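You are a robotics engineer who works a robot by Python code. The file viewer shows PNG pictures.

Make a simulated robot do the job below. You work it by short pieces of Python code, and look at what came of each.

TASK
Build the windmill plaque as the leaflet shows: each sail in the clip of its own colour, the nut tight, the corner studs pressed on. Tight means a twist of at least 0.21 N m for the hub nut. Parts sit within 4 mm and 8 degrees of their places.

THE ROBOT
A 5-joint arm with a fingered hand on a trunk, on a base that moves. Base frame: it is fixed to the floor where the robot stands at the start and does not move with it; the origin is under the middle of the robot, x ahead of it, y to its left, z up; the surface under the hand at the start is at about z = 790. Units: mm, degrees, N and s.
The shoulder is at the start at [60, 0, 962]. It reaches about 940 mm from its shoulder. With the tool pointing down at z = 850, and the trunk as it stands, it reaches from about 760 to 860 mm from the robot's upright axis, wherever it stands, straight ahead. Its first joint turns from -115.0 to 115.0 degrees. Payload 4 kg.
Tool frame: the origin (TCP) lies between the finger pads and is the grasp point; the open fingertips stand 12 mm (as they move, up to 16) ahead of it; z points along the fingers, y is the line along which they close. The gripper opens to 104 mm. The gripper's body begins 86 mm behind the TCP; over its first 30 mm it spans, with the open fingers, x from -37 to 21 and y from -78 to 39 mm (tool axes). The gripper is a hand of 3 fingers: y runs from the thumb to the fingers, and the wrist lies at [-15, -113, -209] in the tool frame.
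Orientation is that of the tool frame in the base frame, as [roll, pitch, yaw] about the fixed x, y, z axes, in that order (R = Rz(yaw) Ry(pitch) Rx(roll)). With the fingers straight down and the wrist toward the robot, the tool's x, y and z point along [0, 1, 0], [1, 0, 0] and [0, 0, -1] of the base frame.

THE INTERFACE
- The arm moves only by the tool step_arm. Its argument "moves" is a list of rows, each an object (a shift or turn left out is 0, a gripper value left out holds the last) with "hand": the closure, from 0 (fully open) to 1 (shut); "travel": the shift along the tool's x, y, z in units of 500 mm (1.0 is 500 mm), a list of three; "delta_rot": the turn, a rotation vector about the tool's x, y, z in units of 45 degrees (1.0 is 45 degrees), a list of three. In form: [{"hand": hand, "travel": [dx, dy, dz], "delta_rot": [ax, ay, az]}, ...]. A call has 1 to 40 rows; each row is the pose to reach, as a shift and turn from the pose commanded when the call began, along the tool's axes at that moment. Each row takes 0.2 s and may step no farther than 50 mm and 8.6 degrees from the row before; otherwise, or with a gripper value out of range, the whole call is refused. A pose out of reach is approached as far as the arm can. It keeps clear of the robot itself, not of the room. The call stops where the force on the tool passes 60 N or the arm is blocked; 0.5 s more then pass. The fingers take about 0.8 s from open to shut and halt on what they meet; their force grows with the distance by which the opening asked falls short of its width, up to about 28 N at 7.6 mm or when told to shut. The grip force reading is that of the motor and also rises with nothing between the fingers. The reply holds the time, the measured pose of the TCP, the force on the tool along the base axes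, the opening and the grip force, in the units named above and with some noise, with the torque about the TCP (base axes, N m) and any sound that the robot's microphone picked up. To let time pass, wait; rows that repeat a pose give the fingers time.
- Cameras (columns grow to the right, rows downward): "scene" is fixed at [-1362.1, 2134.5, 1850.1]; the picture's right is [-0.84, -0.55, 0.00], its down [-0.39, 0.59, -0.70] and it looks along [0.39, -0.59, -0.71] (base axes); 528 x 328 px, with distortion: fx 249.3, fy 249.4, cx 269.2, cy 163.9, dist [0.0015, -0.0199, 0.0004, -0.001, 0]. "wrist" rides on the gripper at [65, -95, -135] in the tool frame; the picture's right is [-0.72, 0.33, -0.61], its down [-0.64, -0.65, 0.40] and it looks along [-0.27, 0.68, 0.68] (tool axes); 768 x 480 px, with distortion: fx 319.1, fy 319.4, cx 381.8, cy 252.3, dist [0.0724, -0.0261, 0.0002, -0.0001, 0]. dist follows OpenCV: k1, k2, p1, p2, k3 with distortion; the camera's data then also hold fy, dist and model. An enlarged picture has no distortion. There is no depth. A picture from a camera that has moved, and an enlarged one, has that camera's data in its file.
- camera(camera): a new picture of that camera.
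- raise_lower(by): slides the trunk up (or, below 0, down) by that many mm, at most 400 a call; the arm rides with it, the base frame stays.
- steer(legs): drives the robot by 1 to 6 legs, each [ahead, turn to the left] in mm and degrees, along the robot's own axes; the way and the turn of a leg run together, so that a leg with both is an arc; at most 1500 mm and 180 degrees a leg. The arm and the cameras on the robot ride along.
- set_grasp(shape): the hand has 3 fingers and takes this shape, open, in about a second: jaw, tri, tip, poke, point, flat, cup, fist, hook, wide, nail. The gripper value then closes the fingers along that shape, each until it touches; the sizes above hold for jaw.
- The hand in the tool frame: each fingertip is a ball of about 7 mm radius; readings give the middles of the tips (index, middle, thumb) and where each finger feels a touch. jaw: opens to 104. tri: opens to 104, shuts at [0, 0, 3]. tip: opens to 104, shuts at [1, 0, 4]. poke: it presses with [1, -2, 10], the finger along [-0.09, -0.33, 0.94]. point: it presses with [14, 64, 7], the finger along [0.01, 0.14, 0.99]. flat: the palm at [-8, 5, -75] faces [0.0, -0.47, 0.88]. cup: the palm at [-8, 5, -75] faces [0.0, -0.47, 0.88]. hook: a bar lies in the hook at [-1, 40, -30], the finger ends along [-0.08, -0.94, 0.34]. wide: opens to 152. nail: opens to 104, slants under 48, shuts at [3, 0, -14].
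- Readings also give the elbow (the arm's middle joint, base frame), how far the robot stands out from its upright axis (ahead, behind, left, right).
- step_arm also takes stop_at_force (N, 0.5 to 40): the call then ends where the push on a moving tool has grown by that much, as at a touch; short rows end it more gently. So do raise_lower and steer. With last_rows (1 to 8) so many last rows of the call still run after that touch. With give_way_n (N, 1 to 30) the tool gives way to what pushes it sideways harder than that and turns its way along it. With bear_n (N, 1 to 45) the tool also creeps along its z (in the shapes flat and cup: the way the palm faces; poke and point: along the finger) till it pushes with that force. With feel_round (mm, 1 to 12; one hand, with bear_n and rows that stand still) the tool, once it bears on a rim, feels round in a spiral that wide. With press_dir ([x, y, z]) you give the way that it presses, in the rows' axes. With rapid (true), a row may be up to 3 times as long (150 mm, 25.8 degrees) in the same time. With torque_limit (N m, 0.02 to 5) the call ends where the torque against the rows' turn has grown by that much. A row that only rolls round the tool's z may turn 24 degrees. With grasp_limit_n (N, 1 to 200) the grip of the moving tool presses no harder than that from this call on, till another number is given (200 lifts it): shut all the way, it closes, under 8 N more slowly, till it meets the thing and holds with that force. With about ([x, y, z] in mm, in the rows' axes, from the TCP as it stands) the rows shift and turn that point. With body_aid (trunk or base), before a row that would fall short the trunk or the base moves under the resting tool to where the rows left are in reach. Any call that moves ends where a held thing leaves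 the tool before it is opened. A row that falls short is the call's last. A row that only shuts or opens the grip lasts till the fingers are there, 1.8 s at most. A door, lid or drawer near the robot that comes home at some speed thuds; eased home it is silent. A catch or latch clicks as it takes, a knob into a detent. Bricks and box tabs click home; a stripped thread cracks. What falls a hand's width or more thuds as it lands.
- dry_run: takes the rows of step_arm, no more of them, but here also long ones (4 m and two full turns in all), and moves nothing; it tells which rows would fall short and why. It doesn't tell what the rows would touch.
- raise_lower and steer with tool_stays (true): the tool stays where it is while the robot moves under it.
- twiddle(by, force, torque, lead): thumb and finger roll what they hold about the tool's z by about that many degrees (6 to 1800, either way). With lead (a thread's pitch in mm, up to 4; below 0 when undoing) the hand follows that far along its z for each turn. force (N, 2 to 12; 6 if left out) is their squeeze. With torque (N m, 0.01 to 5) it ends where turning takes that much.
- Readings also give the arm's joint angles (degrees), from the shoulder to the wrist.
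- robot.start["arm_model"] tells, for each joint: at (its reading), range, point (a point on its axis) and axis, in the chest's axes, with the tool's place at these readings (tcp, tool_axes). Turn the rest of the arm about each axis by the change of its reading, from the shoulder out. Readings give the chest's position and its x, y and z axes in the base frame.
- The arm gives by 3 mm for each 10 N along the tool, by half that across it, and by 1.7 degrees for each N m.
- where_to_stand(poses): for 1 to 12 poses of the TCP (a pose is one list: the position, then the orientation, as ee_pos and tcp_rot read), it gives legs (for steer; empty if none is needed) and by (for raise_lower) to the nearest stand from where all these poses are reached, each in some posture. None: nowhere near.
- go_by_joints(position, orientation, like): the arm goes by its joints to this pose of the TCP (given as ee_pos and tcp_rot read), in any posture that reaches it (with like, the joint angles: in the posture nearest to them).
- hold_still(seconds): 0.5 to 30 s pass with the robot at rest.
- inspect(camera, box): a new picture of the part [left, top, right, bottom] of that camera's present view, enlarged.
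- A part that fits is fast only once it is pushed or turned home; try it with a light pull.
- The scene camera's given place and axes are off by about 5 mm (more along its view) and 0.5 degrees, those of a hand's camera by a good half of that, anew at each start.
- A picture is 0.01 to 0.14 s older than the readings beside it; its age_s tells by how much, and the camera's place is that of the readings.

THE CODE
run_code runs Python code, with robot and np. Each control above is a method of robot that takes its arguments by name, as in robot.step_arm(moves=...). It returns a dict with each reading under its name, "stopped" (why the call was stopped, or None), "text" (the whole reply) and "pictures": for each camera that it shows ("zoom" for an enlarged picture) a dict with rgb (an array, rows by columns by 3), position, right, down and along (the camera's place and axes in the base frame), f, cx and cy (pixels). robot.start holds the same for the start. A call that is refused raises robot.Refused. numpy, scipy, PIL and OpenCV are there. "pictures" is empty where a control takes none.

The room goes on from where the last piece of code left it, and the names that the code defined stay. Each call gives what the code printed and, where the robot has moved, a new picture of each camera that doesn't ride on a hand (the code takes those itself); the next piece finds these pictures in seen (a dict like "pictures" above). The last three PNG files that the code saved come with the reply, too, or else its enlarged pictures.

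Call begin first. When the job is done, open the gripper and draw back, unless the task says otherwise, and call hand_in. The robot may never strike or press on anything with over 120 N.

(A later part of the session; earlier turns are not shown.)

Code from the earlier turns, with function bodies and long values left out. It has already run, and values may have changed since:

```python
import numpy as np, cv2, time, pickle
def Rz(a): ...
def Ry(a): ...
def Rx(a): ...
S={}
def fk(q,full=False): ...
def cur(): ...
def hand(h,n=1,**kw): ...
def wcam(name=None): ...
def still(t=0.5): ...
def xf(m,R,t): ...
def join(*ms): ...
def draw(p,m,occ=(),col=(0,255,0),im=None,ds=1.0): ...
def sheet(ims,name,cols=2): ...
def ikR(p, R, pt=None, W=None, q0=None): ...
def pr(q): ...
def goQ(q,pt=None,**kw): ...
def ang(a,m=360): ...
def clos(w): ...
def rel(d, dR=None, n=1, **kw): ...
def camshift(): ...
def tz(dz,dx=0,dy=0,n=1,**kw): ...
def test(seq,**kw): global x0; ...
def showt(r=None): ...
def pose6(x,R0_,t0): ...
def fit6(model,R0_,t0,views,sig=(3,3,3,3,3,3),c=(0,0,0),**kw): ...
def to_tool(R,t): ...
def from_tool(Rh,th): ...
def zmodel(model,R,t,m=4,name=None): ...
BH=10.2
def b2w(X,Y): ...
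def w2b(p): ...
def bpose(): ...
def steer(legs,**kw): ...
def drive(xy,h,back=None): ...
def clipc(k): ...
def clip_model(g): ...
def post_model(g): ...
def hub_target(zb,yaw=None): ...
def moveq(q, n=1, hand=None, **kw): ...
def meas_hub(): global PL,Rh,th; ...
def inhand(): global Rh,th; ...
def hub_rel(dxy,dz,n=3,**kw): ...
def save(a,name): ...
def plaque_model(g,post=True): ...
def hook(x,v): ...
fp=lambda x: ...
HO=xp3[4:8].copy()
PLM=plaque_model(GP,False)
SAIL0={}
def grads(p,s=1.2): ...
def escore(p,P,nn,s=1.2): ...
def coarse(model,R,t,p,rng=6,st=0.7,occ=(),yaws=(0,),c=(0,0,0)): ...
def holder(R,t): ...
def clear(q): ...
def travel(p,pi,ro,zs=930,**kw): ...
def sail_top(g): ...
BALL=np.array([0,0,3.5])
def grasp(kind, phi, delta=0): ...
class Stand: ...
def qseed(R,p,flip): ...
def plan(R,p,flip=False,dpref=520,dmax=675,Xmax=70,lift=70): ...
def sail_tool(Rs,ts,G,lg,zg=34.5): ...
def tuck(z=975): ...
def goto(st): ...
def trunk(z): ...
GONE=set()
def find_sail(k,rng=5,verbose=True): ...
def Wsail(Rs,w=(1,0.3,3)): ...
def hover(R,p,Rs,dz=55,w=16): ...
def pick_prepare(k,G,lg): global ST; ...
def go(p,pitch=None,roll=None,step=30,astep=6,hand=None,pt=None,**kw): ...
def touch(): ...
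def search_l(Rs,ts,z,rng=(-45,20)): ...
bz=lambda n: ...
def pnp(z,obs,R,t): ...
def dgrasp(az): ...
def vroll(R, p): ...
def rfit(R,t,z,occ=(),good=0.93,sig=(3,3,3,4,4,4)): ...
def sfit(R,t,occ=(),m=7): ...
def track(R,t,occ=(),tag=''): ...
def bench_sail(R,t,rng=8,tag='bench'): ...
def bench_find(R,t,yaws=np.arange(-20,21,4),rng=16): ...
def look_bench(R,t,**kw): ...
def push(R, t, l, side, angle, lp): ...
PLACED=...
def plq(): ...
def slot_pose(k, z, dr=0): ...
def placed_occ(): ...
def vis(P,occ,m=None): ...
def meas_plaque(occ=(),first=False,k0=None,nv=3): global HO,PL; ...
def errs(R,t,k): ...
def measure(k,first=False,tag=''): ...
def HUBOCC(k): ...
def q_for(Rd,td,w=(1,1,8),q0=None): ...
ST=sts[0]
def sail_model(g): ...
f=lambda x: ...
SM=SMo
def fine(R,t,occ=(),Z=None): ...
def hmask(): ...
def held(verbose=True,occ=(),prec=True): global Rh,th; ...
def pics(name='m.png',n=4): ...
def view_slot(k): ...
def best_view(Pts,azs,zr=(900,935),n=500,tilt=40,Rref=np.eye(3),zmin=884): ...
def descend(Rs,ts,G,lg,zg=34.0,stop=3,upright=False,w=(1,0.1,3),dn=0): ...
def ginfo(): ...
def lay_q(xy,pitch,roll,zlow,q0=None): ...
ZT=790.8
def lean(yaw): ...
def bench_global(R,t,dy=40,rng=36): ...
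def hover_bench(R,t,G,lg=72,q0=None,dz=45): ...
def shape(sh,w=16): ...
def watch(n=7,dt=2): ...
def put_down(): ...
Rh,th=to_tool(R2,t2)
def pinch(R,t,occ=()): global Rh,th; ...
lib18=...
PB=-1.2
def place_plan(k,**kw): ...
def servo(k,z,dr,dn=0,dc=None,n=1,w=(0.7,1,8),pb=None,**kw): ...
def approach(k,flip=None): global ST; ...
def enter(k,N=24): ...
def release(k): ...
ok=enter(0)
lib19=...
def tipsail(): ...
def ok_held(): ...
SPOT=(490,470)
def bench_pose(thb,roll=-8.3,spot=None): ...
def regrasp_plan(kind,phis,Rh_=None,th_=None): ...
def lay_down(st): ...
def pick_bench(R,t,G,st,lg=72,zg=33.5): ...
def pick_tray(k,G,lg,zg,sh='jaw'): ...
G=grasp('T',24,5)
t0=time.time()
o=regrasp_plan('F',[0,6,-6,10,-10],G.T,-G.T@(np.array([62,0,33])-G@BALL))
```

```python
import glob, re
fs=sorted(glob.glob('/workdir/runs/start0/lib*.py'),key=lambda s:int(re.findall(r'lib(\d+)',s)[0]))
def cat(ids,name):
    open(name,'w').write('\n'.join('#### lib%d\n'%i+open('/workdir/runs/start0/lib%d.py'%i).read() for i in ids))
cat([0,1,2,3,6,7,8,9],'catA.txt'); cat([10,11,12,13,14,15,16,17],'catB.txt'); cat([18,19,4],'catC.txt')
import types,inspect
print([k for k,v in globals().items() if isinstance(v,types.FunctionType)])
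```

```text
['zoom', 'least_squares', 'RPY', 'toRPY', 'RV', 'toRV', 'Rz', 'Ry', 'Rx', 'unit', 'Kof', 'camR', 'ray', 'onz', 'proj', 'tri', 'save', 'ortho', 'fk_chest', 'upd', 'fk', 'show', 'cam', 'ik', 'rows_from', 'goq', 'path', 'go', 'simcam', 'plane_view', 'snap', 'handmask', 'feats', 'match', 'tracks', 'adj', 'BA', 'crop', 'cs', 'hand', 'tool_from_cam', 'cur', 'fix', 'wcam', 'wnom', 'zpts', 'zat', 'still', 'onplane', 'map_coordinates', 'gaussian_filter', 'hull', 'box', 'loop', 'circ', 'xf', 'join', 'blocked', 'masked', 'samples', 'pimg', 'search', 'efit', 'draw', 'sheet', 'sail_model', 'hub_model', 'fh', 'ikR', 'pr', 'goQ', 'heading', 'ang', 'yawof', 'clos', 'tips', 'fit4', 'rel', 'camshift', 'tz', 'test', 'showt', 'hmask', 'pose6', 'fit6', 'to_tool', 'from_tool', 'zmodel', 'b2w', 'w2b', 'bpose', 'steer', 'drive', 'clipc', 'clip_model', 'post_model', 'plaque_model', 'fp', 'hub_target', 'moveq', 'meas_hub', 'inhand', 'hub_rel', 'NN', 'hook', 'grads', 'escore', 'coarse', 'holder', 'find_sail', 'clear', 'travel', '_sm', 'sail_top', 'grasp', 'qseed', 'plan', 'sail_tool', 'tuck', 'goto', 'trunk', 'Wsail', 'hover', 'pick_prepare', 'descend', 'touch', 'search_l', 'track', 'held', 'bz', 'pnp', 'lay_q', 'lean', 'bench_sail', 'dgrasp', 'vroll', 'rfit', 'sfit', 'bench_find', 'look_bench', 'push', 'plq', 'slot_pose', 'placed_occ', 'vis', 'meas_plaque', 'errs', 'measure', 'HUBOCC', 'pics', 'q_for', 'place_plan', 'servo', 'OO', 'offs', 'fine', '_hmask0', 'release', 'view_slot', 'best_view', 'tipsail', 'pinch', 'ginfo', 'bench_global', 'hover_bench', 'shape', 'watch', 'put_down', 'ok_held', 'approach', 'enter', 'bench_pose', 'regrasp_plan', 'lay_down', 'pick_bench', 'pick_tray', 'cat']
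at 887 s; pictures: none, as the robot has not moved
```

View /workdir/runs/start0/catA.txt

```text
     1	#### lib0
     2	
     3	import numpy as np, cv2, time, pickle
     4	from PIL import Image
     5	from scipy.spatial.transform import Rotation as Rot
     6	from scipy.optimize import least_squares
     7	np.set_printoptions(precision=2,suppress=True,linewidth=150)
     8	def RPY(r): return Rot.from_euler('xyz',r,degrees=True).as_matrix()
     9	def toRPY(R): return Rot.from_matrix(R).as_euler('xyz',degrees=True)
    10	def RV(v): return Rot.from_rotvec(np.radians(v)).as_matrix()
    11	def toRV(R): return np.degrees(Rot.from_matrix(R).as_rotvec())
    12	def Rz(a): return RV([0,0,a])
    13	def Ry(a): return RV([0,a,0])
    14	def Rx(a): return RV([a,0,0])
    15	def unit(v):
    16	    v=np.array(v,float); return v/np.linalg.norm(v)
    17	def Kof(p):
    18	    return np.array([[p['f'],0,p['cx']],[0,p.get('fy',p['f']),p['cy']],[0,0,1.]]), np.array(p.get('dist',np.zeros(5)),float)
    19	def camR(p):
    20	    M=np.array([p['right'],p['down'],p['along']],float)
    21	    U,S,Vt=np.linalg.svd(M); return U@Vt
    22	def ray(p,uv):
    23	    K,d=Kof(p)
    24	    uv=np.array(uv,float).reshape(-1,1,2)
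    25	    n=cv2.undistortPointsIter(uv,K,d,None,None,(3,50,1e-9)).reshape(-1,2)
    26	    v=np.c_[n,np.ones(len(n))]@camR(p)
    27	    return v/np.linalg.norm(v,axis=1)[:,None]
    28	def onz(p,uv,z):
    29	    v=ray(p,uv); o=np.array(p['position'],float)
    30	    t=(z-o[2])/v[:,2]
    31	    P=o+v*t[:,None]
    32	    return P[0] if np.ndim(uv)==1 else P
    33	def proj(p,P):
    34	    K,d=Kof(p)
    35	    Q=(np.array(P,float).reshape(-1,3)-np.array(p['position']))@camR(p).T
    36	    x=Q[:,0]/Q[:,2]; y=Q[:,1]/Q[:,2]; r2=x*x+y*y
    37	    f=1+d[0]*r2+d[1]*r2*r2+d[4]*r2**3
    38	    xd=x*f+2*d[2]*x*y+d[3]*(r2+2*x*x); yd=y*f+d[2]*(r2+2*y*y)+2*d[3]*x*y
    39	    uv=np.c_[K[0,0]*xd+K[0,2],K[1,1]*yd+K[1,2]]
    40	    return uv[0] if np.ndim(P)==1 else uv
    41	def tri(obs):
    42	    A=np.zeros((3,3));b=np.zeros(3)
    43	    for p,uv in obs:
    44	        v=ray(p,uv)[0]; M=np.eye(3)-np.outer(v,v); A+=M; b+=M@np.array(p['position'])
    45	    P=np.linalg.solve(A,b)
    46	    e=[np.linalg.norm(np.cross(P-np.array(p['position']),ray(p,uv)[0])) for p,uv in obs]
    47	    return P,np.array(e)
    48	def save(a,name): Image.fromarray(a['rgb'] if isinstance(a,dict) else a).save(name)
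    49	def zoom(cam,box,name=None):
    50	    r=robot.inspect(camera=cam,box=[int(b) for b in box])
    51	    p=r['pictures']['zoom']
    52	    if name: save(p,name)
    53	    return p
    54	def ortho(p,x0,x1,y0,y1,z,s=2,grid=0):
    55	    # top view: up = +x, left = +y
    56	    xs=x1-(np.arange(int((x1-x0)*s))+.5)/s; ys=y1-(np.arange(int((y1-y0)*s))+.5)/s
    57	    X,Y=np.meshgrid(xs,ys,indexing='ij')
    58	    P=np.c_[X.ravel(),Y.ravel(),np.full(X.size,z)]
    59	    uv=proj(p,P)
    60	    Q=(P-np.array(p['position']))@camR(p).T
    61	    bad=(Q[:,2]<=0)|(np.hypot(Q[:,0],Q[:,1])>1.7*Q[:,2]); uv[bad]=-10
    62	    im=cv2.remap(p['rgb'],uv[:,0].reshape(X.shape).astype(np.float32),uv[:,1].reshape(X.shape).astype(np.float32),cv2.INTER_CUBIC)
    63	    if grid:
    64	        im=im.copy()
    65	        for x in np.arange(np.ceil(x0/grid)*grid,x1,grid):
    66	            r=int((x1-x)*s); cv2.line(im,(0,r),(10,r),(0,255,0),1); cv2.putText(im,str(int(x)),(12,r+4),0,.4,(0,255,0),1)
    67	            for y in np.arange(np.ceil(y0/grid)*grid,y1,grid):
    68	                cv2.circle(im,(int((y1-y)*s),r),1,(0,255,0),-1)
    69	        for y in np.arange(np.ceil(y0/grid)*grid,y1,grid):
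    70	            c=int((y1-y)*s); cv2.line(im,(c,0),(c,10),(0,255,0),1); cv2.putText(im,str(int(y)),(c-12,22),0,.4,(0,255,0),1)
    71	    return im
    72	
    73	#### lib1
    74	
    75	AM=robot.start['arm_model']
    76	JI=[0,1,3,5,6]
    77	Q0=np.array(AM['at'])[JI]; JP=np.array(AM['point'])[JI]; JA=np.array([unit(a) for a in np.array(AM['axis'])[JI]])
    78	JR=np.array(AM['range'])[JI]
    79	_T=np.array(AM['tool_axes']).T; _U,_S,_V=np.linalg.svd(_T); R0=_U@_V; P0=np.array(AM['tcp'])
    80	def fk_chest(q,full=False):
    81	    R=np.eye(3); t=np.zeros(3); pts=[]
    82	    for i in range(5):
    83	        pts.append(R@JP[i]+t)
    84	        Ri=RV(JA[i]*(q[i]-Q0[i])); ti=JP[i]-Ri@JP[i]
    85	        t=R@ti+t; R=R@Ri
    86	    if full: return R@P0+t,R@R0,pts
    87	    return R@P0+t,R@R0
    88	S={}
    89	def upd(r):
    90	    if 'ee_pos' in r:
    91	        S['r']=r; S['p']=np.array(r['ee_pos'],float); S['R']=RPY(r['tcp_rot']); S['q']=np.array(r['joint angles'])[JI]
    92	        S['cp']=np.array(r['chest position'],float); M=np.array(r['chest axes'],float).T; U,_,V=np.linalg.svd(M); S['cR']=U@V
    93	        S['base']=np.array(r['robot x, y, heading'],float)
    94	    return r
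    95	def fk(q,full=False):
    96	    o=fk_chest(q,full)
    97	    if full: return S['cR']@o[0]+S['cp'],S['cR']@o[1],[S['cR']@a+S['cp'] for a in o[2]]
    98	    return S['cR']@o[0]+S['cp'],S['cR']@o[1]
    99	def show(r=None):
   100	    r=r or S['r']
   101	    print('t',r['time_s'],'pos',r['ee_pos'],'rot',r['tcp_rot'],'F',r['contact_force'],'T',r['ft_torque'],'w',r['width'],'gf',r['gripper_force'],'q',list(np.array(r['joint angles'])[JI].tolist()),'base',r['robot x, y, heading'],'chestz',r['chest position'][2],'STOP:' ,r['stopped'])
   102	    std=('time_s','ee_pos','tcp_rot','contact_force','ft_torque','width','gripper_force','shape','joint angles','elbow','trunk travel','robot x','stands out','chest ','fingertips')
   103	    ex=[l for l in r['text'].split('\n') if not l.startswith(std)]
   104	    if ex: print('   ',' | '.join(ex))
   105	AT=R0.T@JA[4]   # roll axis in tool frame
   106	CAMP=np.array([65,-95,-135.]); CAMA=unit([-0.27,0.68,0.68])
   107	def cam(name=None):
   108	    p=robot.camera(camera='wrist')['pictures']['wrist']
   109	    if name: save(p,name)
   110	    return p
   111	
   112	#### lib2
   113	
   114	def ik(p,pitch,roll,q0=None,pt=None):
   115	    # pitch = q2+q3+q4 (142.9: tool down at roll 0; 180: roll axis down); pt: a point in the tool frame to be put at p
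   116	    p=np.array(p,float); pt=np.zeros(3) if pt is None else np.array(pt,float)
   117	    l=S['cR'].T@(p-S['cp'])
   118	    def f(x):
   119	        P,R=fk([x[0],x[1],x[2],pitch-x[1]-x[2],roll]); return P+R@pt-p
   120	    x0=[-np.degrees(np.arctan2(l[1],l[0]-60)),30,80] if q0 is None else list(q0[:3])
   121	    s=least_squares(f,x0,bounds=([-179,-60,0.5],[179,179,179]))
   122	    q=np.array([s.x[0],s.x[1],s.x[2],pitch-s.x[1]-s.x[2],roll])
   123	    ok=np.linalg.norm(s.fun)<0.3 and np.all(q>=JR[:,0]) and np.all(q<=JR[:,1])
   124	    return q,ok
   125	def rows_from(poses,hand=None,p0=None,R0_=None):
   126	    p0=S['p'] if p0 is None else p0; Rr=S['R'] if R0_ is None else R0_
   127	    rows=[]
   128	    for i,(p,R) in enumerate(poses):
   129	        row={'travel':(Rr.T@(p-p0)/500).tolist(),'delta_rot':(toRV(Rr.T@R)/45).tolist()}
   130	        if hand is not None:
   131	            h=hand[i] if np.ndim(hand) else hand
   132	            row['hand']=float(h)
   133	        rows.append(row)
   134	    return rows
   135	def goq(q):
   136	    p,R=fk(q); like=[q[0],q[1],0,q[2],0,q[3],q[4]]
   137	    return upd(robot.go_by_joints(position=p.tolist(),orientation=toRPY(R).tolist(),like=[float(a) for a in like]))
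   138	def path(p,pitch=None,roll=None,step=30,astep=6,pt=None):
   139	    q=S['q']; pi0=q[1]+q[2]+q[3]; r0=q[4]
   140	    pitch=pi0 if pitch is None else pitch; roll=r0 if roll is None else roll
   141	    ptv=np.zeros(3) if pt is None else np.array(pt,float)
   142	    pa,Ra=fk(q); pa=pa+Ra@ptv; p=np.array(p,float)
   143	    qe,ok=ik(p,pitch,roll,pt=pt)
   144	    if not ok: raise ValueError('unreachable %s'%qe)
   145	    pe,Re=fk(qe)
   146	    n=int(max(1,np.ceil(max(np.linalg.norm(p-pa),np.linalg.norm(pe-S['p']))/step),np.ceil((abs(pitch-pi0)+abs(roll-r0)+abs(qe[0]-q[0]))/astep)))
   147	    out=[]
   148	    for i in range(1,n+1):
   149	        a=i/n; q,ok=ik(pa+(p-pa)*a,pi0+(pitch-pi0)*a,r0+(roll-r0)*a,q,pt=pt)
   150	        if not ok: raise ValueError('unreachable on the way %s'%q)
   151	        out.append(fk(q))
   152	    return out
   153	def go(p,pitch=None,roll=None,step=30,astep=6,hand=None,pt=None,**kw):
   154	    ps=path(p,pitch,roll,step,astep,pt)
   155	    while ps:
   156	        r=upd(robot.step_arm(moves=rows_from(ps[:38],hand),**kw)); ps=ps[38:]
   157	        if r['stopped']: break
   158	    return r
   159	def simcam(q):
   160	    p,R=fk(q); M=np.array([[-0.72,0.33,-0.61],[-0.64,-0.65,0.40],[-0.27,0.68,0.68]])@R.T
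   161	    return {'position':p+R@CAMP,'right':M[0],'down':M[1],'along':M[2],'f':319.1,'fy':319.4,'cx':381.8,'cy':252.3,'dist':np.array([0.0724,-0.0261,0,0,0])}
   162	
   163	#### lib3
   164	
   165	def cur(): return fk(S['q'])
   166	def rows_from(poses,hand=None):
   167	    p0,Rr=cur(); rows=[]
   168	    for i,(p,R) in enumerate(poses):
   169	        row={'travel':(Rr.T@(p-p0)/500).tolist(),'delta_rot':(toRV(Rr.T@R)/45).tolist()}
   170	        if hand is not None: row['hand']=float(hand[i] if np.ndim(hand) else hand)
   171	        rows.append(row)
   172	    return rows
   173	def hand(h,n=1,**kw): return upd(robot.step_arm(moves=[{'hand':float(h)}]*n,**kw))
   174	def fix(p):
   175	    P,R=cur(); o=dict(p); o['rawpos']=p['position']; o['position']=P+R@CT; o['right'],o['down'],o['along']=MT@R.T
   176	    o['P']=P; o['R']=R; o['q']=S['q'].copy(); return o
   177	def wcam(name=None):
   178	    p=fix(robot.camera(camera='wrist')['pictures']['wrist'])
   179	    if name: save(p,name)
   180	    return p
   181	def wnom():
   182	    return fix({'position':None,'f':319.1,'fy':319.4,'cx':381.8,'cy':252.3,'dist':np.array([0.0724,-0.0261,0.0002,-0.0001,0])})
   183	def zpts(P,m=6,name=None):
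   184	    uv=proj(wnom(),np.array(P,float).reshape(-1,3)); lo=np.maximum(uv.min(0)-m,0); hi=np.minimum(uv.max(0)+m,[768,480])
   185	    if (hi-lo).min()<8: return None
   186	    p=fix(zoom('wrist',[lo[0],lo[1],hi[0],hi[1]]))
   187	    if name: save(p,name)
   188	    return p
   189	def zat(P,h,name=None,hz=None):
   190	    hz=h/2 if hz is None else hz
   191	    return zpts([np.array(P)+[h*np.cos(a),h*np.sin(a),s*hz] for a in np.arange(8)*np.pi/4 for s in (-1,1)],2,name)
   192	def still(t=0.5): return upd(robot.hold_still(seconds=t))
   193	
   194	#### lib6
   195	
   196	def hmask():
   197	    m=np.full((480,768),255,np.uint8); w=wnom(); T=tips(); u=proj(w,T).round().astype(int); U=[tuple(int(b) for b in a) for a in u]
   198	    cv2.fillPoly(m,[np.array([[455,188],[478,168],[600,185],[768,220],[768,480],[630,480],[560,420],[510,345],[440,378],[415,392],[385,375],[378,340],[398,290],[420,250]])],0)
   199	    for k in (0,1):
   200	        cv2.circle(m,U[k],15,0,-1); cv2.line(m,U[k],(410,232) if k==0 else (425,255),0,30); 
   201	    cv2.line(m,(410,232),(470,200),0,42); cv2.line(m,(425,255),(470,230),0,40)
   202	    cv2.circle(m,U[2],21,0,-1); cv2.line(m,(U[2][0]+6,U[2][1]+4),(410,358),0,54)
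   203	    return m
   204	def pose6(x,R0_,t0): return RV(x[3:6])@R0_, t0+x[:3]
   205	def fit6(model,R0_,t0,views,sig=(3,3,3,3,3,3),c=(0,0,0),**kw):
   206	    c=np.array(c,float); cw=R0_@c+t0
   207	    def P(x):
   208	        R=RV(x[3:6])@R0_; return R,cw+x[:3]-R@c
   209	    x,i=efit(lambda x: xf(model,*P(x)),np.zeros(6),views,sig,**kw)
   210	    return P(x)+(i,)
   211	def to_tool(R,t):
   212	    P,Rt=cur(); return Rt.T@R,Rt.T@(t-P)
   213	def from_tool(Rh,th):
   214	    P,Rt=cur(); return Rt@Rh,Rt@th+P
   215	def zmodel(model,R,t,m=4,name=None):
   216	    z=zpts(np.array(model['E']).reshape(-1,3)@R.T+t,m,name)
   217	    if z is not None: z['mask']=hmask()
   218	    return z
   219	
   220	#### lib7
   221	
   222	BH=10.2
   223	def b2w(X,Y): return (Rz(BH)@[X,Y,0])[:2]
   224	def w2b(p): return (Rz(-BH)@[p[0],p[1],0])[:2]
   225	def bpose(): return np.array([S['cp'][0],S['cp'][1],yawof(S['cR'])])
   226	def steer(legs,**kw):
   227	    r=upd(robot.steer(legs=[[float(a),float(b)] for a,b in legs],**kw))
   228	    if r['stopped']: print('STEER STOP',r['stopped'])
   229	    return r
   230	def drive(xy,h,back=None):
   231	    b=bpose(); d=np.array(xy)-b[:2]; L=np.linalg.norm(d)
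   232	    if L>3:
   233	        a=np.degrees(np.arctan2(d[1],d[0]))
   234	        if back is None: back=abs(ang(a+180-b[2]))+abs(ang(h-a-180))<abs(ang(a-b[2]))+abs(ang(h-a))
   235	        if back: a+=180
   236	        if steer([[0,ang(a-b[2])]])['stopped']: return
   237	        b=bpose(); e=ang(a-b[2])
   238	        if abs(e)>1.0 and L>150: steer([[0,e]]); b=bpose()
   239	        d=np.array(xy)-b[:2]; L=d@[np.cos(np.radians(b[2])),np.sin(np.radians(b[2]))]
   240	        if steer([[L,0]])['stopped']: return
   241	    steer([[0,ang(h-bpose()[2])]])
   242	    b=bpose(); print('base',b,'bench frame',w2b(b))
   243	
   244	#### lib8
   245	
   246	def grads(p,s=1.2):
   247	    k='gr%.1f'%s
   248	    if k not in p:
   249	        g=gaussian_filter(np.sqrt(p['rgb'].astype(np.float32))*16,(s,s,0)); p[k]=(np.gradient(g,axis=1),np.gradient(g,axis=0))
   250	    return p[k]
   251	def escore(p,P,nn,s=1.2):
   252	    gx,gy=grads(p,s); sh=P.shape[:-1]; uv=proj(p,P.reshape(-1,3)).reshape(sh+(2,)).astype(np.float32)
   253	    a=cv2.remap(gx,uv[...,0],uv[...,1],cv2.INTER_LINEAR); b=cv2.remap(gy,uv[...,0],uv[...,1],cv2.INTER_LINEAR)
   254	    return np.minimum(np.linalg.norm(a*nn[None,:,0,None]+b*nn[None,:,1,None],axis=2),8).mean(1)
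   255	def coarse(model,R,t,p,rng=6,st=0.7,occ=(),yaws=(0,),c=(0,0,0)):
   256	    best=None; cw=R@np.array(c,float)+t
   257	    for yw in yaws:
   258	        R2=Rz(yw)@R; t2=cw-R2@np.array(c,float); m=xf(model,R2,t2)
   259	        I,T,P,uv,nn,sc=samples(m,p,[hull(v) for v in list(m['V'])+list(occ)],2.5)
   260	        if len(I)<5: continue
   261	        a=np.arange(-rng,rng+.01,st); D=np.array([[x,y,0] for x in a for y in a])
   262	        s=escore(p,P[None]+D[:,None],nn,max(1.0,round(0.4*st*np.median(sc),1))); k=s.argmax()
   263	        if best is None or s[k]>best[0]: best=(s[k],R2,t2+D[k])
   264	    return best[1],best[2],best[0]
   265	def holder(R,t): return [box(17,100,-7,-2,0,16.5)@R.T+t,box(17,100,2,7,0,16.5)@R.T+t]
   266	def find_sail(k,rng=6,verbose=True):
   267	    v=SAIL0[k]; R,t=Rz(v[3]),v[:3].copy(); z=zmodel(SM,R,t,m=10)
   268	    occ=holder(R,t)
   269	    for j,u in SAIL0.items():
   270	        if j!=k and np.linalg.norm(u[:2]-v[:2])<100: occ+=xf(SM,Rz(u[3]),u[:3])['V']
   271	    R,t,s=coarse(SM,R,t,z,rng,occ=occ); occ[:2]=holder(R,t)
   272	    R,t,i=fit6(SM,R,t,[z],sig=(2,2,1,1.5,0.2,1),c=(65,0,10),occ=occ,ws=(1.5,1,0.7,0.5))
   273	    if verbose: print(k,t,toRPY(R),i['in'],i['med'],i['n'])
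   274	    return R,t,i,draw(z,xf(SM,R,t),occ)
   275	
   276	#### lib9
   277	
   278	def sail_model(g):
   279	    t,lt,ht,H,L,lb,ho,hb,sl,lB,nB,lA,nA,lM,nM,lW,r,ha=g; t=t/2
   280	    prof=[(0,0),(0,ht),(lt,ht),(lt,H),(L,H),(L,ho),(lb,ho),(lb,0)]
   281	    E=loop([(a,t,b) for a,b in prof])+loop([(a,-t,b) for a,b in prof])+[(np.array([a,t,b]),np.array([a,-t,b])) for a,b in prof]
   282	    N=[np.zeros(3)]*len(E); O=[np.zeros(3)]*len(E); ts=np.tan(np.radians(sl))
   283	    bl=np.array([(a,b,ha-ts*b) for a,b in [(lB,t),(lB,nB),(lA,nA),(lM,nM),(lW,t)]]); up=unit([0,ts,1])
   284	    for a,b in zip(bl[:-1],bl[1:]):
   285	        E+=[(a,b)]; N+=[np.zeros(3)]; O+=[unit(np.cross(up,b-a))*r]
   286	    E+=[(np.array([lt+.5,t,hb-ts*t]),np.array([L-.5,t,hb-ts*t]))]; N+=[np.array([0,1.,-0.08])]; O+=[np.zeros(3)]
   287	    ins=bl+np.array([[.6,0,0],[.6,-.6,.2],[-.6,-.9,.3],[-.6,0,0],[-.6,0,0]])
   288	    return {'E':np.array(E,float),'N':np.array(N),'O':np.array(O),'V':[box(0,lb,-t,t,0,ht),box(lt,L,-t,t,ho,H),np.r_[ins+[0,0,.45],ins-[0,0,.9]]]}
   289	
```

View /workdir/runs/start0/catB.txt

```text
     1	#### lib10
     2	
     3	WR=np.array([-15.1,-113.45,-209.2]); BALL=np.array([0,0,3.5]); FLIP=np.diag([1.,-1,-1])
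     4	def grasp(kind,phi,delta=0):
     5	    # tool axes in the sail's frame; T: thumb on the blade's side, F: fingers on it
     6	    if kind=='T': return Rx(delta)@Ry(-phi)@FLIP
     7	    return Rx(-delta)@Ry(-phi)@Rz(180)@FLIP
     8	class Stand:
     9	    def __init__(s,xy,h,z): s.xy=np.array(xy,float); s.h=h; s.z=z
    10	    def __enter__(s): s.old=dict(S); S['cp']=np.r_[s.xy,s.z]; S['cR']=Rz(s.h)
    11	    def __exit__(s,*a): S.clear(); S.update(s.old)
    12	    def __repr__(s): return 'Stand(b=%s h=%.1f z=%.0f)'%(w2b(s.xy).round(),s.h-BH,s.z)
    13	def qseed(R,p,flip):
    14	    a=R@AT; psi=np.degrees(np.arctan2(a[1],a[0]))+(180 if flip else 0); tilt=np.degrees(np.arccos(-a[2])); pitch=180+(tilt if flip else -tilt)
    15	    R0_=Rz(psi)@fk_chest([0,20,80,pitch-100,0])[1]; roll=toRV(R0_.T@R)@AT
    16	    return ang(psi),pitch,roll
    17	def plan(R,p,flip=False,dpref=520,dmax=675,Xmax=70,lift=70):
    18	    psi,pitch,roll=qseed(R,p,flip); w=p+R@WR; u=np.array([np.cos(np.radians(psi)),np.sin(np.radians(psi))]); best=None
    19	    if abs(roll)>168: return None
    20	    for d in np.arange(300,dmax+1,5):
    21	        c=w[:2]-d*u
    22	        for hb in [BH,psi]:
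    23	            b=c-60*np.array([np.cos(np.radians(hb)),np.sin(np.radians(hb))]); X,Y=w2b(b)
    24	            if abs(ang(hb-psi))>100 or Y<-420 or X>600: continue
    25	            front=X<=(Xmax if hb==BH else 20); side=(Y>1420 or np.hypot(max(375-X,0),Y-1055)>365 and Y>1055)
    26	            if not(front or side): continue
    27	            cost=abs(d-dpref)+(max(0,X-20)*3+(100 if X>20 else 0) if not side else 30)+(0 if hb==BH else 5)
    28	            if best is None or cost<best[0]: best=(cost,b,hb,d)
    29	    if best is None: return None
    30	    _,b,hb,d=best; zb=None
    31	    for z in [1110,1080,1140,1050,1170,1020,1200,990,1230,1260,1290,1320,1350,1380]:
    32	        st=Stand(b,hb,z); good=True
    33	        with st:
    34	            for dz in (lift,0):
    35	                q,ok=ik(p+[0,0,dz],pitch,roll); good&=ok and 14<q[2]<140 and abs(q[3])<108
    36	        if good: st.q=q; st.pitch=pitch; st.roll=roll; st.psi=ang(psi-BH); st.d=d; return st
    37	    return None
    38	def sail_tool(Rs,ts,G,lg,zg=34.5):
    39	    R=Rs@G; return R,Rs@[lg,0,zg]+ts-R@BALL
    40	def tuck(z=975):
    41	    P,R=cur()
    42	    if P[2]<z-25: go([P[0],P[1],z-20])
    43	    a,b=pr(S['q']); hd=heading(); P,R=cur()
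    44	    c=S['cp'][:2]+60*S['cR'][:2,0]; off=(R@WR)[:2]; u=np.array([np.cos(np.radians(hd)),np.sin(np.radians(hd))])
    45	    for d in (330,380,430,480):
    46	        try: go(np.r_[c+d*u-off,max(z,P[2]-60)],a,b,step=45,astep=8); return
    47	        except ValueError: pass
    48	    print('no tuck')
    49	def goto(st):
    50	    b=bpose()
    51	    if np.linalg.norm(b[:2]-st.xy)>6 or abs(ang(b[2]-st.h))>3:
    52	        X0,Y0=w2b(b); X1,Y1=w2b(st.xy); way=[]
    53	        if X0>28 and Y0<1380:
    54	            assert abs(ang(b[2]-BH))<12 or Y0>1050
    55	            if abs(ang(b[2]-BH))<12: steer([[-(X0-10),0]]); X0,Y0=w2b(bpose())
    56	        if X0>28 and Y1<1420: way.append((0,max(Y0,1420)))
    57	        if X1>22 and Y1>1050 and Y0<1420: way.append((0,max(Y1,1420)))
    58	        fin=X1>22 and Y1<=1050
    59	        way.append((10,Y1) if fin else (X1,Y1))
    60	        for k,wp in enumerate(way):
    61	            if k==len(way)-1: drive(b2w(*wp),st.h)
    62	            else: d=b2w(*way[k+1])-b2w(*wp); drive(b2w(*wp),np.degrees(np.arctan2(d[1],d[0])))
    63	        if fin: steer([[X1-w2b(bpose())[0],0]]); print('  in',w2b(bpose()))
    64	def trunk(z):
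    65	    dz=z-S['cp'][2]
    66	    if abs(dz)>8:
    67	        P,R=cur()
    68	        if dz<0:
    69	            up=min(-dz,140); go(P+[0,0,up]); upd(robot.raise_lower(by=-up)); trunk(z)
    70	        else:
    71	            up=min(dz,140); upd(robot.raise_lower(by=up)); go(cur()[0]-[0,0,up]); trunk(z)
    72	
    73	#### lib11
    74	
    75	GONE=set()
    76	def find_sail(k,rng=5,verbose=True):
    77	    v=SAIL0[k]; R,t=Rz(v[3])@Rx(-2.6),v[:3].copy(); z=zmodel(SM,R,t,m=8)
    78	    occ=holder(Rz(v[3]),t)
    79	    for j,u in SAIL0.items():
    80	        if j!=k and j not in GONE and np.linalg.norm(u[:2]-v[:2])<100: occ+=xf(SM,Rz(u[3]),u[:3])['V']
    81	    R,t,s=coarse(SM,R,t,z,rng,occ=occ); occ[:2]=holder(Rz(v[3]),t)
    82	    R,t,i=fit6(SM,R,t,[z],sig=(2,2,1,1,0.3,1),c=(65,0,20),occ=occ,ws=(1.2,0.8,0.5,0.4))
    83	    if verbose: print(k,t,toRPY(R),i['in'],i['med'],i['n'])
    84	    return R,t,i,draw(z,xf(SM,R,t),occ,ds=2)
    85	def Wsail(Rs,w=(1,0.3,3)): return np.diag(w)@Rs.T
    86	def hover(R,p,Rs,dz=55,w=16):
    87	    q,ok,err=ikR(p+[0,0,dz],R,W=Wsail(Rs),q0=ST.q); assert ok,q
    88	    a,b=pr(q); P=fk(q)[0]
    89	    go([P[0],P[1],max(P[2],min(cur()[0][2],P[2]+50))],a,b,step=45,astep=8,hand=clos(w)); go(P,a,b)
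    90	    return Rs.T@err
    91	def pick_prepare(k,G,lg):
    92	    global ST
    93	    v=SAIL0[k]; R,p=sail_tool(Rz(v[3]),v[:3],G,lg); ST=plan(R,p); print(ST,ST.psi,ST.q)
    94	    tuck(); goto(ST); trunk(ST.z)
    95	    print('err',hover(R,p,Rz(v[3]))); still()
    96	    return find_sail(k)
    97	
    98	#### lib12
    99	
   100	def go(p,pitch=None,roll=None,step=30,astep=6,hand=None,pt=None,**kw):
   101	    for k in range(6):
   102	        ps=path(p,pitch,roll,step,astep,pt); al=[cur()]+ps
   103	        if all(np.linalg.norm(b[0]-a[0])<48 and np.linalg.norm(toRV(a[1].T@b[1]))<8.2 for a,b in zip(al[:-1],al[1:])): break
   104	        step*=0.8; astep*=0.8
   105	    while ps:
   106	        r=upd(robot.step_arm(moves=rows_from(ps[:38],hand),**kw)); ps=ps[38:]
   107	        if r['stopped']:
   108	            if 'stop_at_force' not in kw: print('STOP',r['stopped'])
   109	            break
   110	    return r
   111	
   112	#### lib13
   113	
   114	def rfit(R,t,z,occ=(),good=0.93,sig=(3,3,3,4,4,4)):
   115	    c=np.array([65,0,20.]); best=None
   116	    starts=[(0,0,0,(1.2,0.8,0.5,0.4)),(0,0,0,(3,2,1.2,0.8,0.5,0.4))]+[(a,b,d,(1.5,1,0.7,0.5,0.4)) for a,b,d in [(0,2,0),(0,-2,0),(3,0,0),(-3,0,0),(0,0,2.5),(0,0,-2.5),(3,-1.5,0),(-3,1.5,0),(3,1.5,0),(-3,-1.5,0)]]
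   117	    for k,(ro,dn,dv,ws) in enumerate(starts):
   118	        Rb,tb=(R,t) if k<2 else base
   119	        R1=Rb@Rx(ro); t1=Rb@(c+[0,dn,dv])+tb-R1@c
   120	        try: o=fit6(SM,R1,t1,[z],c=c,sig=sig,ws=ws,occ=occ)
   121	        except ValueError: continue
   122	        if best is None or o[2]['in']>best[2]['in']: best=o
   123	        if k<=1: base=best[:2] if best else (R,t)
   124	        if best[2]['in']>=good: break
   125	    return best
   126	def sfit(R,t,occ=(),m=7):
   127	    z=zmodel(SM,R,t,m=m); R2,t2,i=rfit(R,t,z,occ)
   128	    if i['in']<0.8:
   129	        z=zmodel(SM,R,t,m=25)
   130	        R3,t3,s=coarse(SM,R,t,z,9,yaws=(-9,-6,-3,0,3,6,9),c=(65,0,20)); R3,t3,i3=rfit(R3,t3,z,occ,sig=(5,5,5,10,10,6))
   131	        if i3['in']>i['in']: R2,t2,i=R3,t3,i3
   132	    return R2,t2,i,z
   133	def track(R,t,occ=(),tag=''):
   134	    R2,t2,i,z=sfit(R,t,occ); c=np.array([65,0,20.])
   135	    print(tag,'moved',R.T@(R2@c+t2-R@c-t),'rpy',toRPY(R2),'in',i['in'],'tips',((tips()-t2)@R2).round(1).tolist(),'w',S['r']['width'],S['r']['gripper_force'])
   136	    return R2,t2,draw(z,xf(SM,R2,t2),ds=2)
   137	def held(verbose=True,occ=()):
   138	    global Rh,th
   139	    R,t=from_tool(Rh,th); R2,t2,i,z=sfit(R,t,occ); c=np.array([65,0,20.])
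   140	    if verbose: print('held: shift',R.T@(R2@c+t2-R@c-t),'turn',toRV(R.T@R2),'rpy',toRPY(R2),'in',i['in'],'w',S['r']['width'],S['r']['gripper_force'],'F',S['r']['contact_force'])
   141	    Rh,th=to_tool(R2,t2); S['heldq']=i['in']
   142	    return R2,t2,z
   143	def bench_sail(R,t,rng=8,tag='bench'):
   144	    R=lean(yawof(R)); t=np.r_[t[:2],ZT]
   145	    z=zmodel(SM,R,t,m=18); R,t,s=coarse(SM,R,t,z,rng,yaws=(-6,-4,-2,0,2,4,6),c=(65,0,20))
   146	    z=zmodel(SM,R,t,m=6); R,t,i=rfit(R,t,z,sig=(2,2,1.5,1,1,2))
   147	    print(tag,t,w2b(t),toRPY(R),i['in']); return R,t,draw(z,xf(SM,R,t),ds=2)
   148	
   149	#### lib14
   150	
   151	R_IN=22.5; Z_SEAT=7.0
   152	if 'PLACED' not in globals(): PLACED={}
   153	def plq(): return Rz(PL[3]),PL[:3].copy()
   154	def slot_pose(k,z,dr=0):
   155	    # sail pose (world) on the line from the hub's slot to the clip
   156	    Rp,tp=plq(); a=Rz(HO[3]+30*k)@[31,0,0]+[HO[0],HO[1],0]; b=Rz(30*k)@[127,0,0]
   157	    d=unit(b-a); R=Rz(np.degrees(np.arctan2(d[1],d[0]))); rin=21.7+HO[:2]@d[:2]; r0=(rin+135.4-112.1)/2+dr
   158	    o=a+d*(r0-a@d); o[2]=z
   159	    return Rp@R,Rp@o+tp
   160	def placed_occ():
   161	    Rp,tp=plq(); return sum([xf(SM,Rp@R,Rp@t+tp)['V'] for R,t in PLACED.values()],[])
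   162	def vis(P,occ,m=None):
   163	    w=wnom(); m=hmask() if m is None else m; u=proj(w,P).round().astype(int); Q=(P-w['position'])@camR(w).T
   164	    ok=(u[:,0]>8)&(u[:,0]<760)&(u[:,1]>8)&(u[:,1]<472)&(Q[:,2]>30)&(np.hypot(Q[:,0],Q[:,1])<1.5*Q[:,2])
   165	    ok&=m[u[:,1].clip(0,479),u[:,0].clip(0,767)]>0
   166	    return ok&~blocked(P,w['position'],[hull(v) for v in occ])
   167	def meas_plaque(occ=(),first=False,k0=None,nv=3):
   168	    global PL,HO
   169	    Rp,tp=plq(); occ=list(occ)+placed_occ(); m=hmask(); hub=xf(HUBM,Rp@Rz(HO[3]),Rp@HO[:3]+tp)
   170	    post=[box(-8,8,-8,8,0,48)@Rp.T+tp,box(-4,4,-4,4,48,64)@Rp.T+tp]
   171	    if first:
   172	        z=fix(zoom('wrist',[0,0,768,480])); z['mask']=m
   173	        R_,t_,s=coarse(join(PLM,xf(HUBM,Rz(HO[3]),HO[:3])),Rp,tp,z,6,st=1,occ=occ+post)
   174	        PL,i=fit4(join(PLM,xf(HUBM,Rz(HO[3]),HO[:3])),np.r_[t_,PL[3]],[z],sig=(3,3,2,0.5),occ=occ+post,ws=(3,2,1.2),ds=3); Rp,tp=plq()
   175	        hub=xf(HUBM,Rp@Rz(HO[3]),Rp@HO[:3]+tp)
   176	    V=[]
   177	    HP=np.array(circ(32,24,24))@Rp.T+tp; ok=vis(HP,occ+hub['V']+post,m)
   178	    if ok.sum()>2: V.append(zpts(np.r_[HP[ok]+[9,0,0],HP[ok]-[9,0,0],HP[ok]+[0,9,0],HP[ok]-[0,9,-5],HP[ok]-[0,0,20]],3))
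   179	    sc=[]
   180	    for k in range(12):
   181	        Pk=np.array([[r,n,17.9] for r in (121,128,138) for n in (-5,5)]+[[129,n,2] for n in (-30,-18,18,30)])@(Rp@Rz(30*k)).T+tp
   182	        sc.append(vis(Pk,occ+hub['V']+post,m).sum()/np.linalg.norm(Pk.mean(0)-wnom()['position']))
   183	    sc=np.array(sc); ks=[]
   184	    if k0 is not None: sc=sc*(1+1.5*np.exp(-np.abs(ang(np.arange(12)-k0,12))))
   185	    for n in range(nv):
   186	        k=sc.argmax()
   187	        if sc[k]<=0: break
   188	        ks.append(int(k)); V.append(zat(Rp@Rz(30*k)@[129,0,8]+tp,30,hz=10)); sc[k]=0; sc[(k+1)%12]*=0.4; sc[(k-1)%12]*=0.4
   189	    V=[v for v in V if v is not None]
   190	    for v in V: v['mask']=m
   191	    f=lambda x: xf(join(PLM,xf(HUBM,Rz(x[6]),np.r_[x[4:6],HO[2]])),Rz(x[3]),x[:3])
   192	    x,i=efit(f,np.r_[PL,HO[0],HO[1],HO[3]],V,[2,2,2,0.3,0.4,0.4,2],occ=occ+post,ws=(2,1.2,0.7,0.5,0.4),ds=2)
   193	    PL=x[:4].copy(); HO=np.r_[x[4:6],HO[2],x[6]]; i['ks']=ks; i['f']=lambda: [draw(v,f(x),occ+post,ds=2) for v in V]
   194	    return i
   195	def errs(R,t,k):
   196	    Rp,tp=plq(); Rk=Rp@Rz(30*k); Rhb=Rp@Rz(HO[3]+30*k); hb=Rp@np.r_[HO[:2],0]+tp
   197	    a=Rhb.T@(t-hb); b=Rhb.T@(R@[17,0,0]+t-hb); c=Rk.T@(R@[98,0,0]+t-tp); d=Rk.T@(R@[112.1,0,0]+t-tp)
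   198	    return {'h0':a[1],'h1':b[1],'c0':c[1],'c1':d[1],'gin':a[0]-21.7,'gout':135.4-d[0],'zt':a[2],'zc':d[2],'roll':toRPY(Rk.T@R)[0],'pitch':toRPY(Rk.T@R)[1]}
   199	def measure(k,first=False,tag=''):
   200	    R,t=from_tool(Rh,th)
   201	    i=meas_plaque(xf(SM,R,t)['V'],first,k)
   202	    Rp,tp=plq(); occ=xf(join(PLM,HUBOCC(k)),Rp,tp)['V']+placed_occ()+[box(-8,8,-8,8,0,48)@Rp.T+tp,box(-4,4,-4,4,48,64)@Rp.T+tp]
   203	    R,t,z=held(False,occ); e=errs(R,t,k); S['z']=z; S['pi']=i; S['occ']=occ; S['e']=e
   204	    print(tag,' '.join('%s %.2f'%kv for kv in e.items()),'| HO',HO[[0,1,3]],'in %.2f/%.2f'%(S['heldq'],i['in']),'F',S['r']['contact_force'])
   205	    return R,t,e
   206	def HUBOCC(k):
   207	    V=[np.array(circ(18,24,12)+circ(18,40,12)),np.array(circ(40,0,16)+circ(40,7,16))]
   208	    for s in (1,-1):
   209	        P=[[40*np.cos(a),s*max(40*np.sin(a),1.85),z] for a in np.linspace(0,np.pi,9) for z in (0,24)]; V.append(np.array(P)@Rz(30*k).T)
   210	    return xf({'E':np.zeros((0,2,3)),'V':V},Rz(HO[3]),HO[:3])
   211	def pics(name='m.png'):
   212	    R,t=from_tool(Rh,th); sheet([draw(S['z'],xf(SM,R,t),S['occ'],ds=2)]+S['pi']['f']()[:3],name)
   213	def q_for(Rd,td,w=(1,1,8),q0=None):
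   214	    c=np.array([55,0,0.]); q,ok,err=ikR(Rd@c+td,Rd@Rh.T,pt=Rh@c+th,W=Wsail(Rd,w),q0=q0); assert ok,q
   215	    return q,Rd.T@err
   216	def place_plan(k,**kw):
   217	    Rd,td=slot_pose(k,15); R=Rd@Rh.T; p=td-R@th
   218	    return [plan(R,p,fl,lift=60,**kw) for fl in (False,True)]
   219	
   220	#### lib15
   221	
   222	_hmask0=hmask if '_hmask0' not in globals() else _hmask0
   223	def hmask():
   224	    if S['r']['width']>9 or S['r']['shape'] not in ('jaw','tri'): return _hmask0()
   225	    m=np.full((480,768),255,np.uint8)
   226	    cv2.fillPoly(m,[np.array([[345,312],[347,293],[360,270],[374,252],[394,227],[428,200],[462,181],[476,168],[600,185],[768,220],[768,480],[622,480],[572,428],[523,372],[512,324],[480,339],[442,360],[420,366],[402,362],[386,349],[362,344],[347,333]])],0)
   227	    return m
   228	def held(verbose=True,occ=(),prec=True):
   229	    global Rh,th
   230	    R,t=from_tool(Rh,th); R2,t2,i,z=sfit(R,t,occ); c=np.array([65,0,20.]); S['heldq']=i['in']; S['Z']=[]
   231	    if prec:
   232	        R3,t3,j,Z=fine(R2,t2,occ); S['Z']=Z
   233	        if j['in']>0.8: R2,t2=R3,t3
   234	        S['heldq']=min(i['in'],j['in'])
   235	    if verbose: print('held: shift',R.T@(R2@c+t2-R@c-t),'turn',toRV(R.T@R2),'rpy',toRPY(R2),'in',S['heldq'],'w',S['r']['width'],S['r']['gripper_force'],'F',S['r']['contact_force'])
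   236	    Rh,th=to_tool(R2,t2)
   237	    return R2,t2,z
   238	def pics(name='m.png',n=4):
   239	    R,t=from_tool(Rh,th); sheet(([draw(z,xf(SW,R,t),S['occ'],ds=1.5) for z in S['Z']]+S['pi']['f']())[:n],name)
   240	
   241	#### lib16
   242	
   243	def descend(Rs,ts,G,lg,zg=34.0,stop=3,upright=False,w=(1,0.1,3),dn=0):
   244	    Ru=Rz(yawof(Rs)) if upright else Rs
   245	    R=Ru@G; pb=Rs@[lg,dn,zg]+ts
   246	    q,ok,err=ikR(pb+[0,0,14],R,pt=BALL,W=Wsail(Ru,w)); assert ok
   247	    goQ(q,pt=BALL)
   248	    q,ok,err=ikR(pb,R,pt=BALL,W=Wsail(Ru,w)); assert ok
   249	    r=moveq(q,6,stop_at_force=stop)
   250	    print('down: tips',((tips()-ts)@Rs).round(1).tolist(),Ru.T@err,bool(r['stopped']),r['contact_force'],touch()); return r
   251	NOMT=np.array([[5.5,6.3,3.3],[-10.6,6.3,3.2],[0,-5.6,2.6]])
   252	def tipsail(): return (NOMT-th)@Rh
   253	def pinch(R,t,occ=()):
   254	    global Rh,th
   255	    hand(clos(9),2); hand(1,2,grasp_limit_n=6); hand(1,2,grasp_limit_n=14); hand(1,1,grasp_limit_n=200)
   256	    R,t,im=track(R,t,occ,tag='pinched'); print(touch()); Rh,th=to_tool(R,t); return im
   257	def ginfo():
   258	    a=Rh.T@AT; print('   tips(nom) in sail',tipsail().round(1).tolist(),'theta-psi',round(-np.degrees(np.arctan2(a[1],a[0])),1),touch())
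   259	
   260	#### lib17
   261	
   262	ZT=790.8
   263	def lean(yaw): return Rz(yaw)@Rx(-8.3)
   264	def bench_global(R,t,dy=40,rng=36):
   265	    R=lean(yawof(R)); t=np.r_[t[:2],ZT]; z=zat(R@[65,15,15]+t,105,hz=20); z['mask']=hmask()
   266	    R,t,s=coarse(SM,R,t,z,rng,st=3,yaws=np.arange(-dy,dy+1,4),c=(65,15,20))
   267	    R,t,s=coarse(SM,R,t,z,4,st=1,yaws=np.arange(-4,4.1,1),c=(65,15,20))
   268	    return bench_sail(R,t,3)
   269	def hover_bench(R,t,G,lg=72,q0=None,dz=45):
   270	    q,ok,err=ikR(R@[lg,0,34]+t+[0,0,dz],R@G,pt=BALL,W=Wsail(R,(1,0.1,3)),q0=q0); assert ok,q
   271	    P=fk(q)[0]; a,b=pr(q); go([P[0],P[1],max(P[2],min(cur()[0][2],P[2]+50))],a,b,step=45,astep=8,hand=clos(16)); go(P,a,b); still()
   272	    return R.T@err
   273	
```

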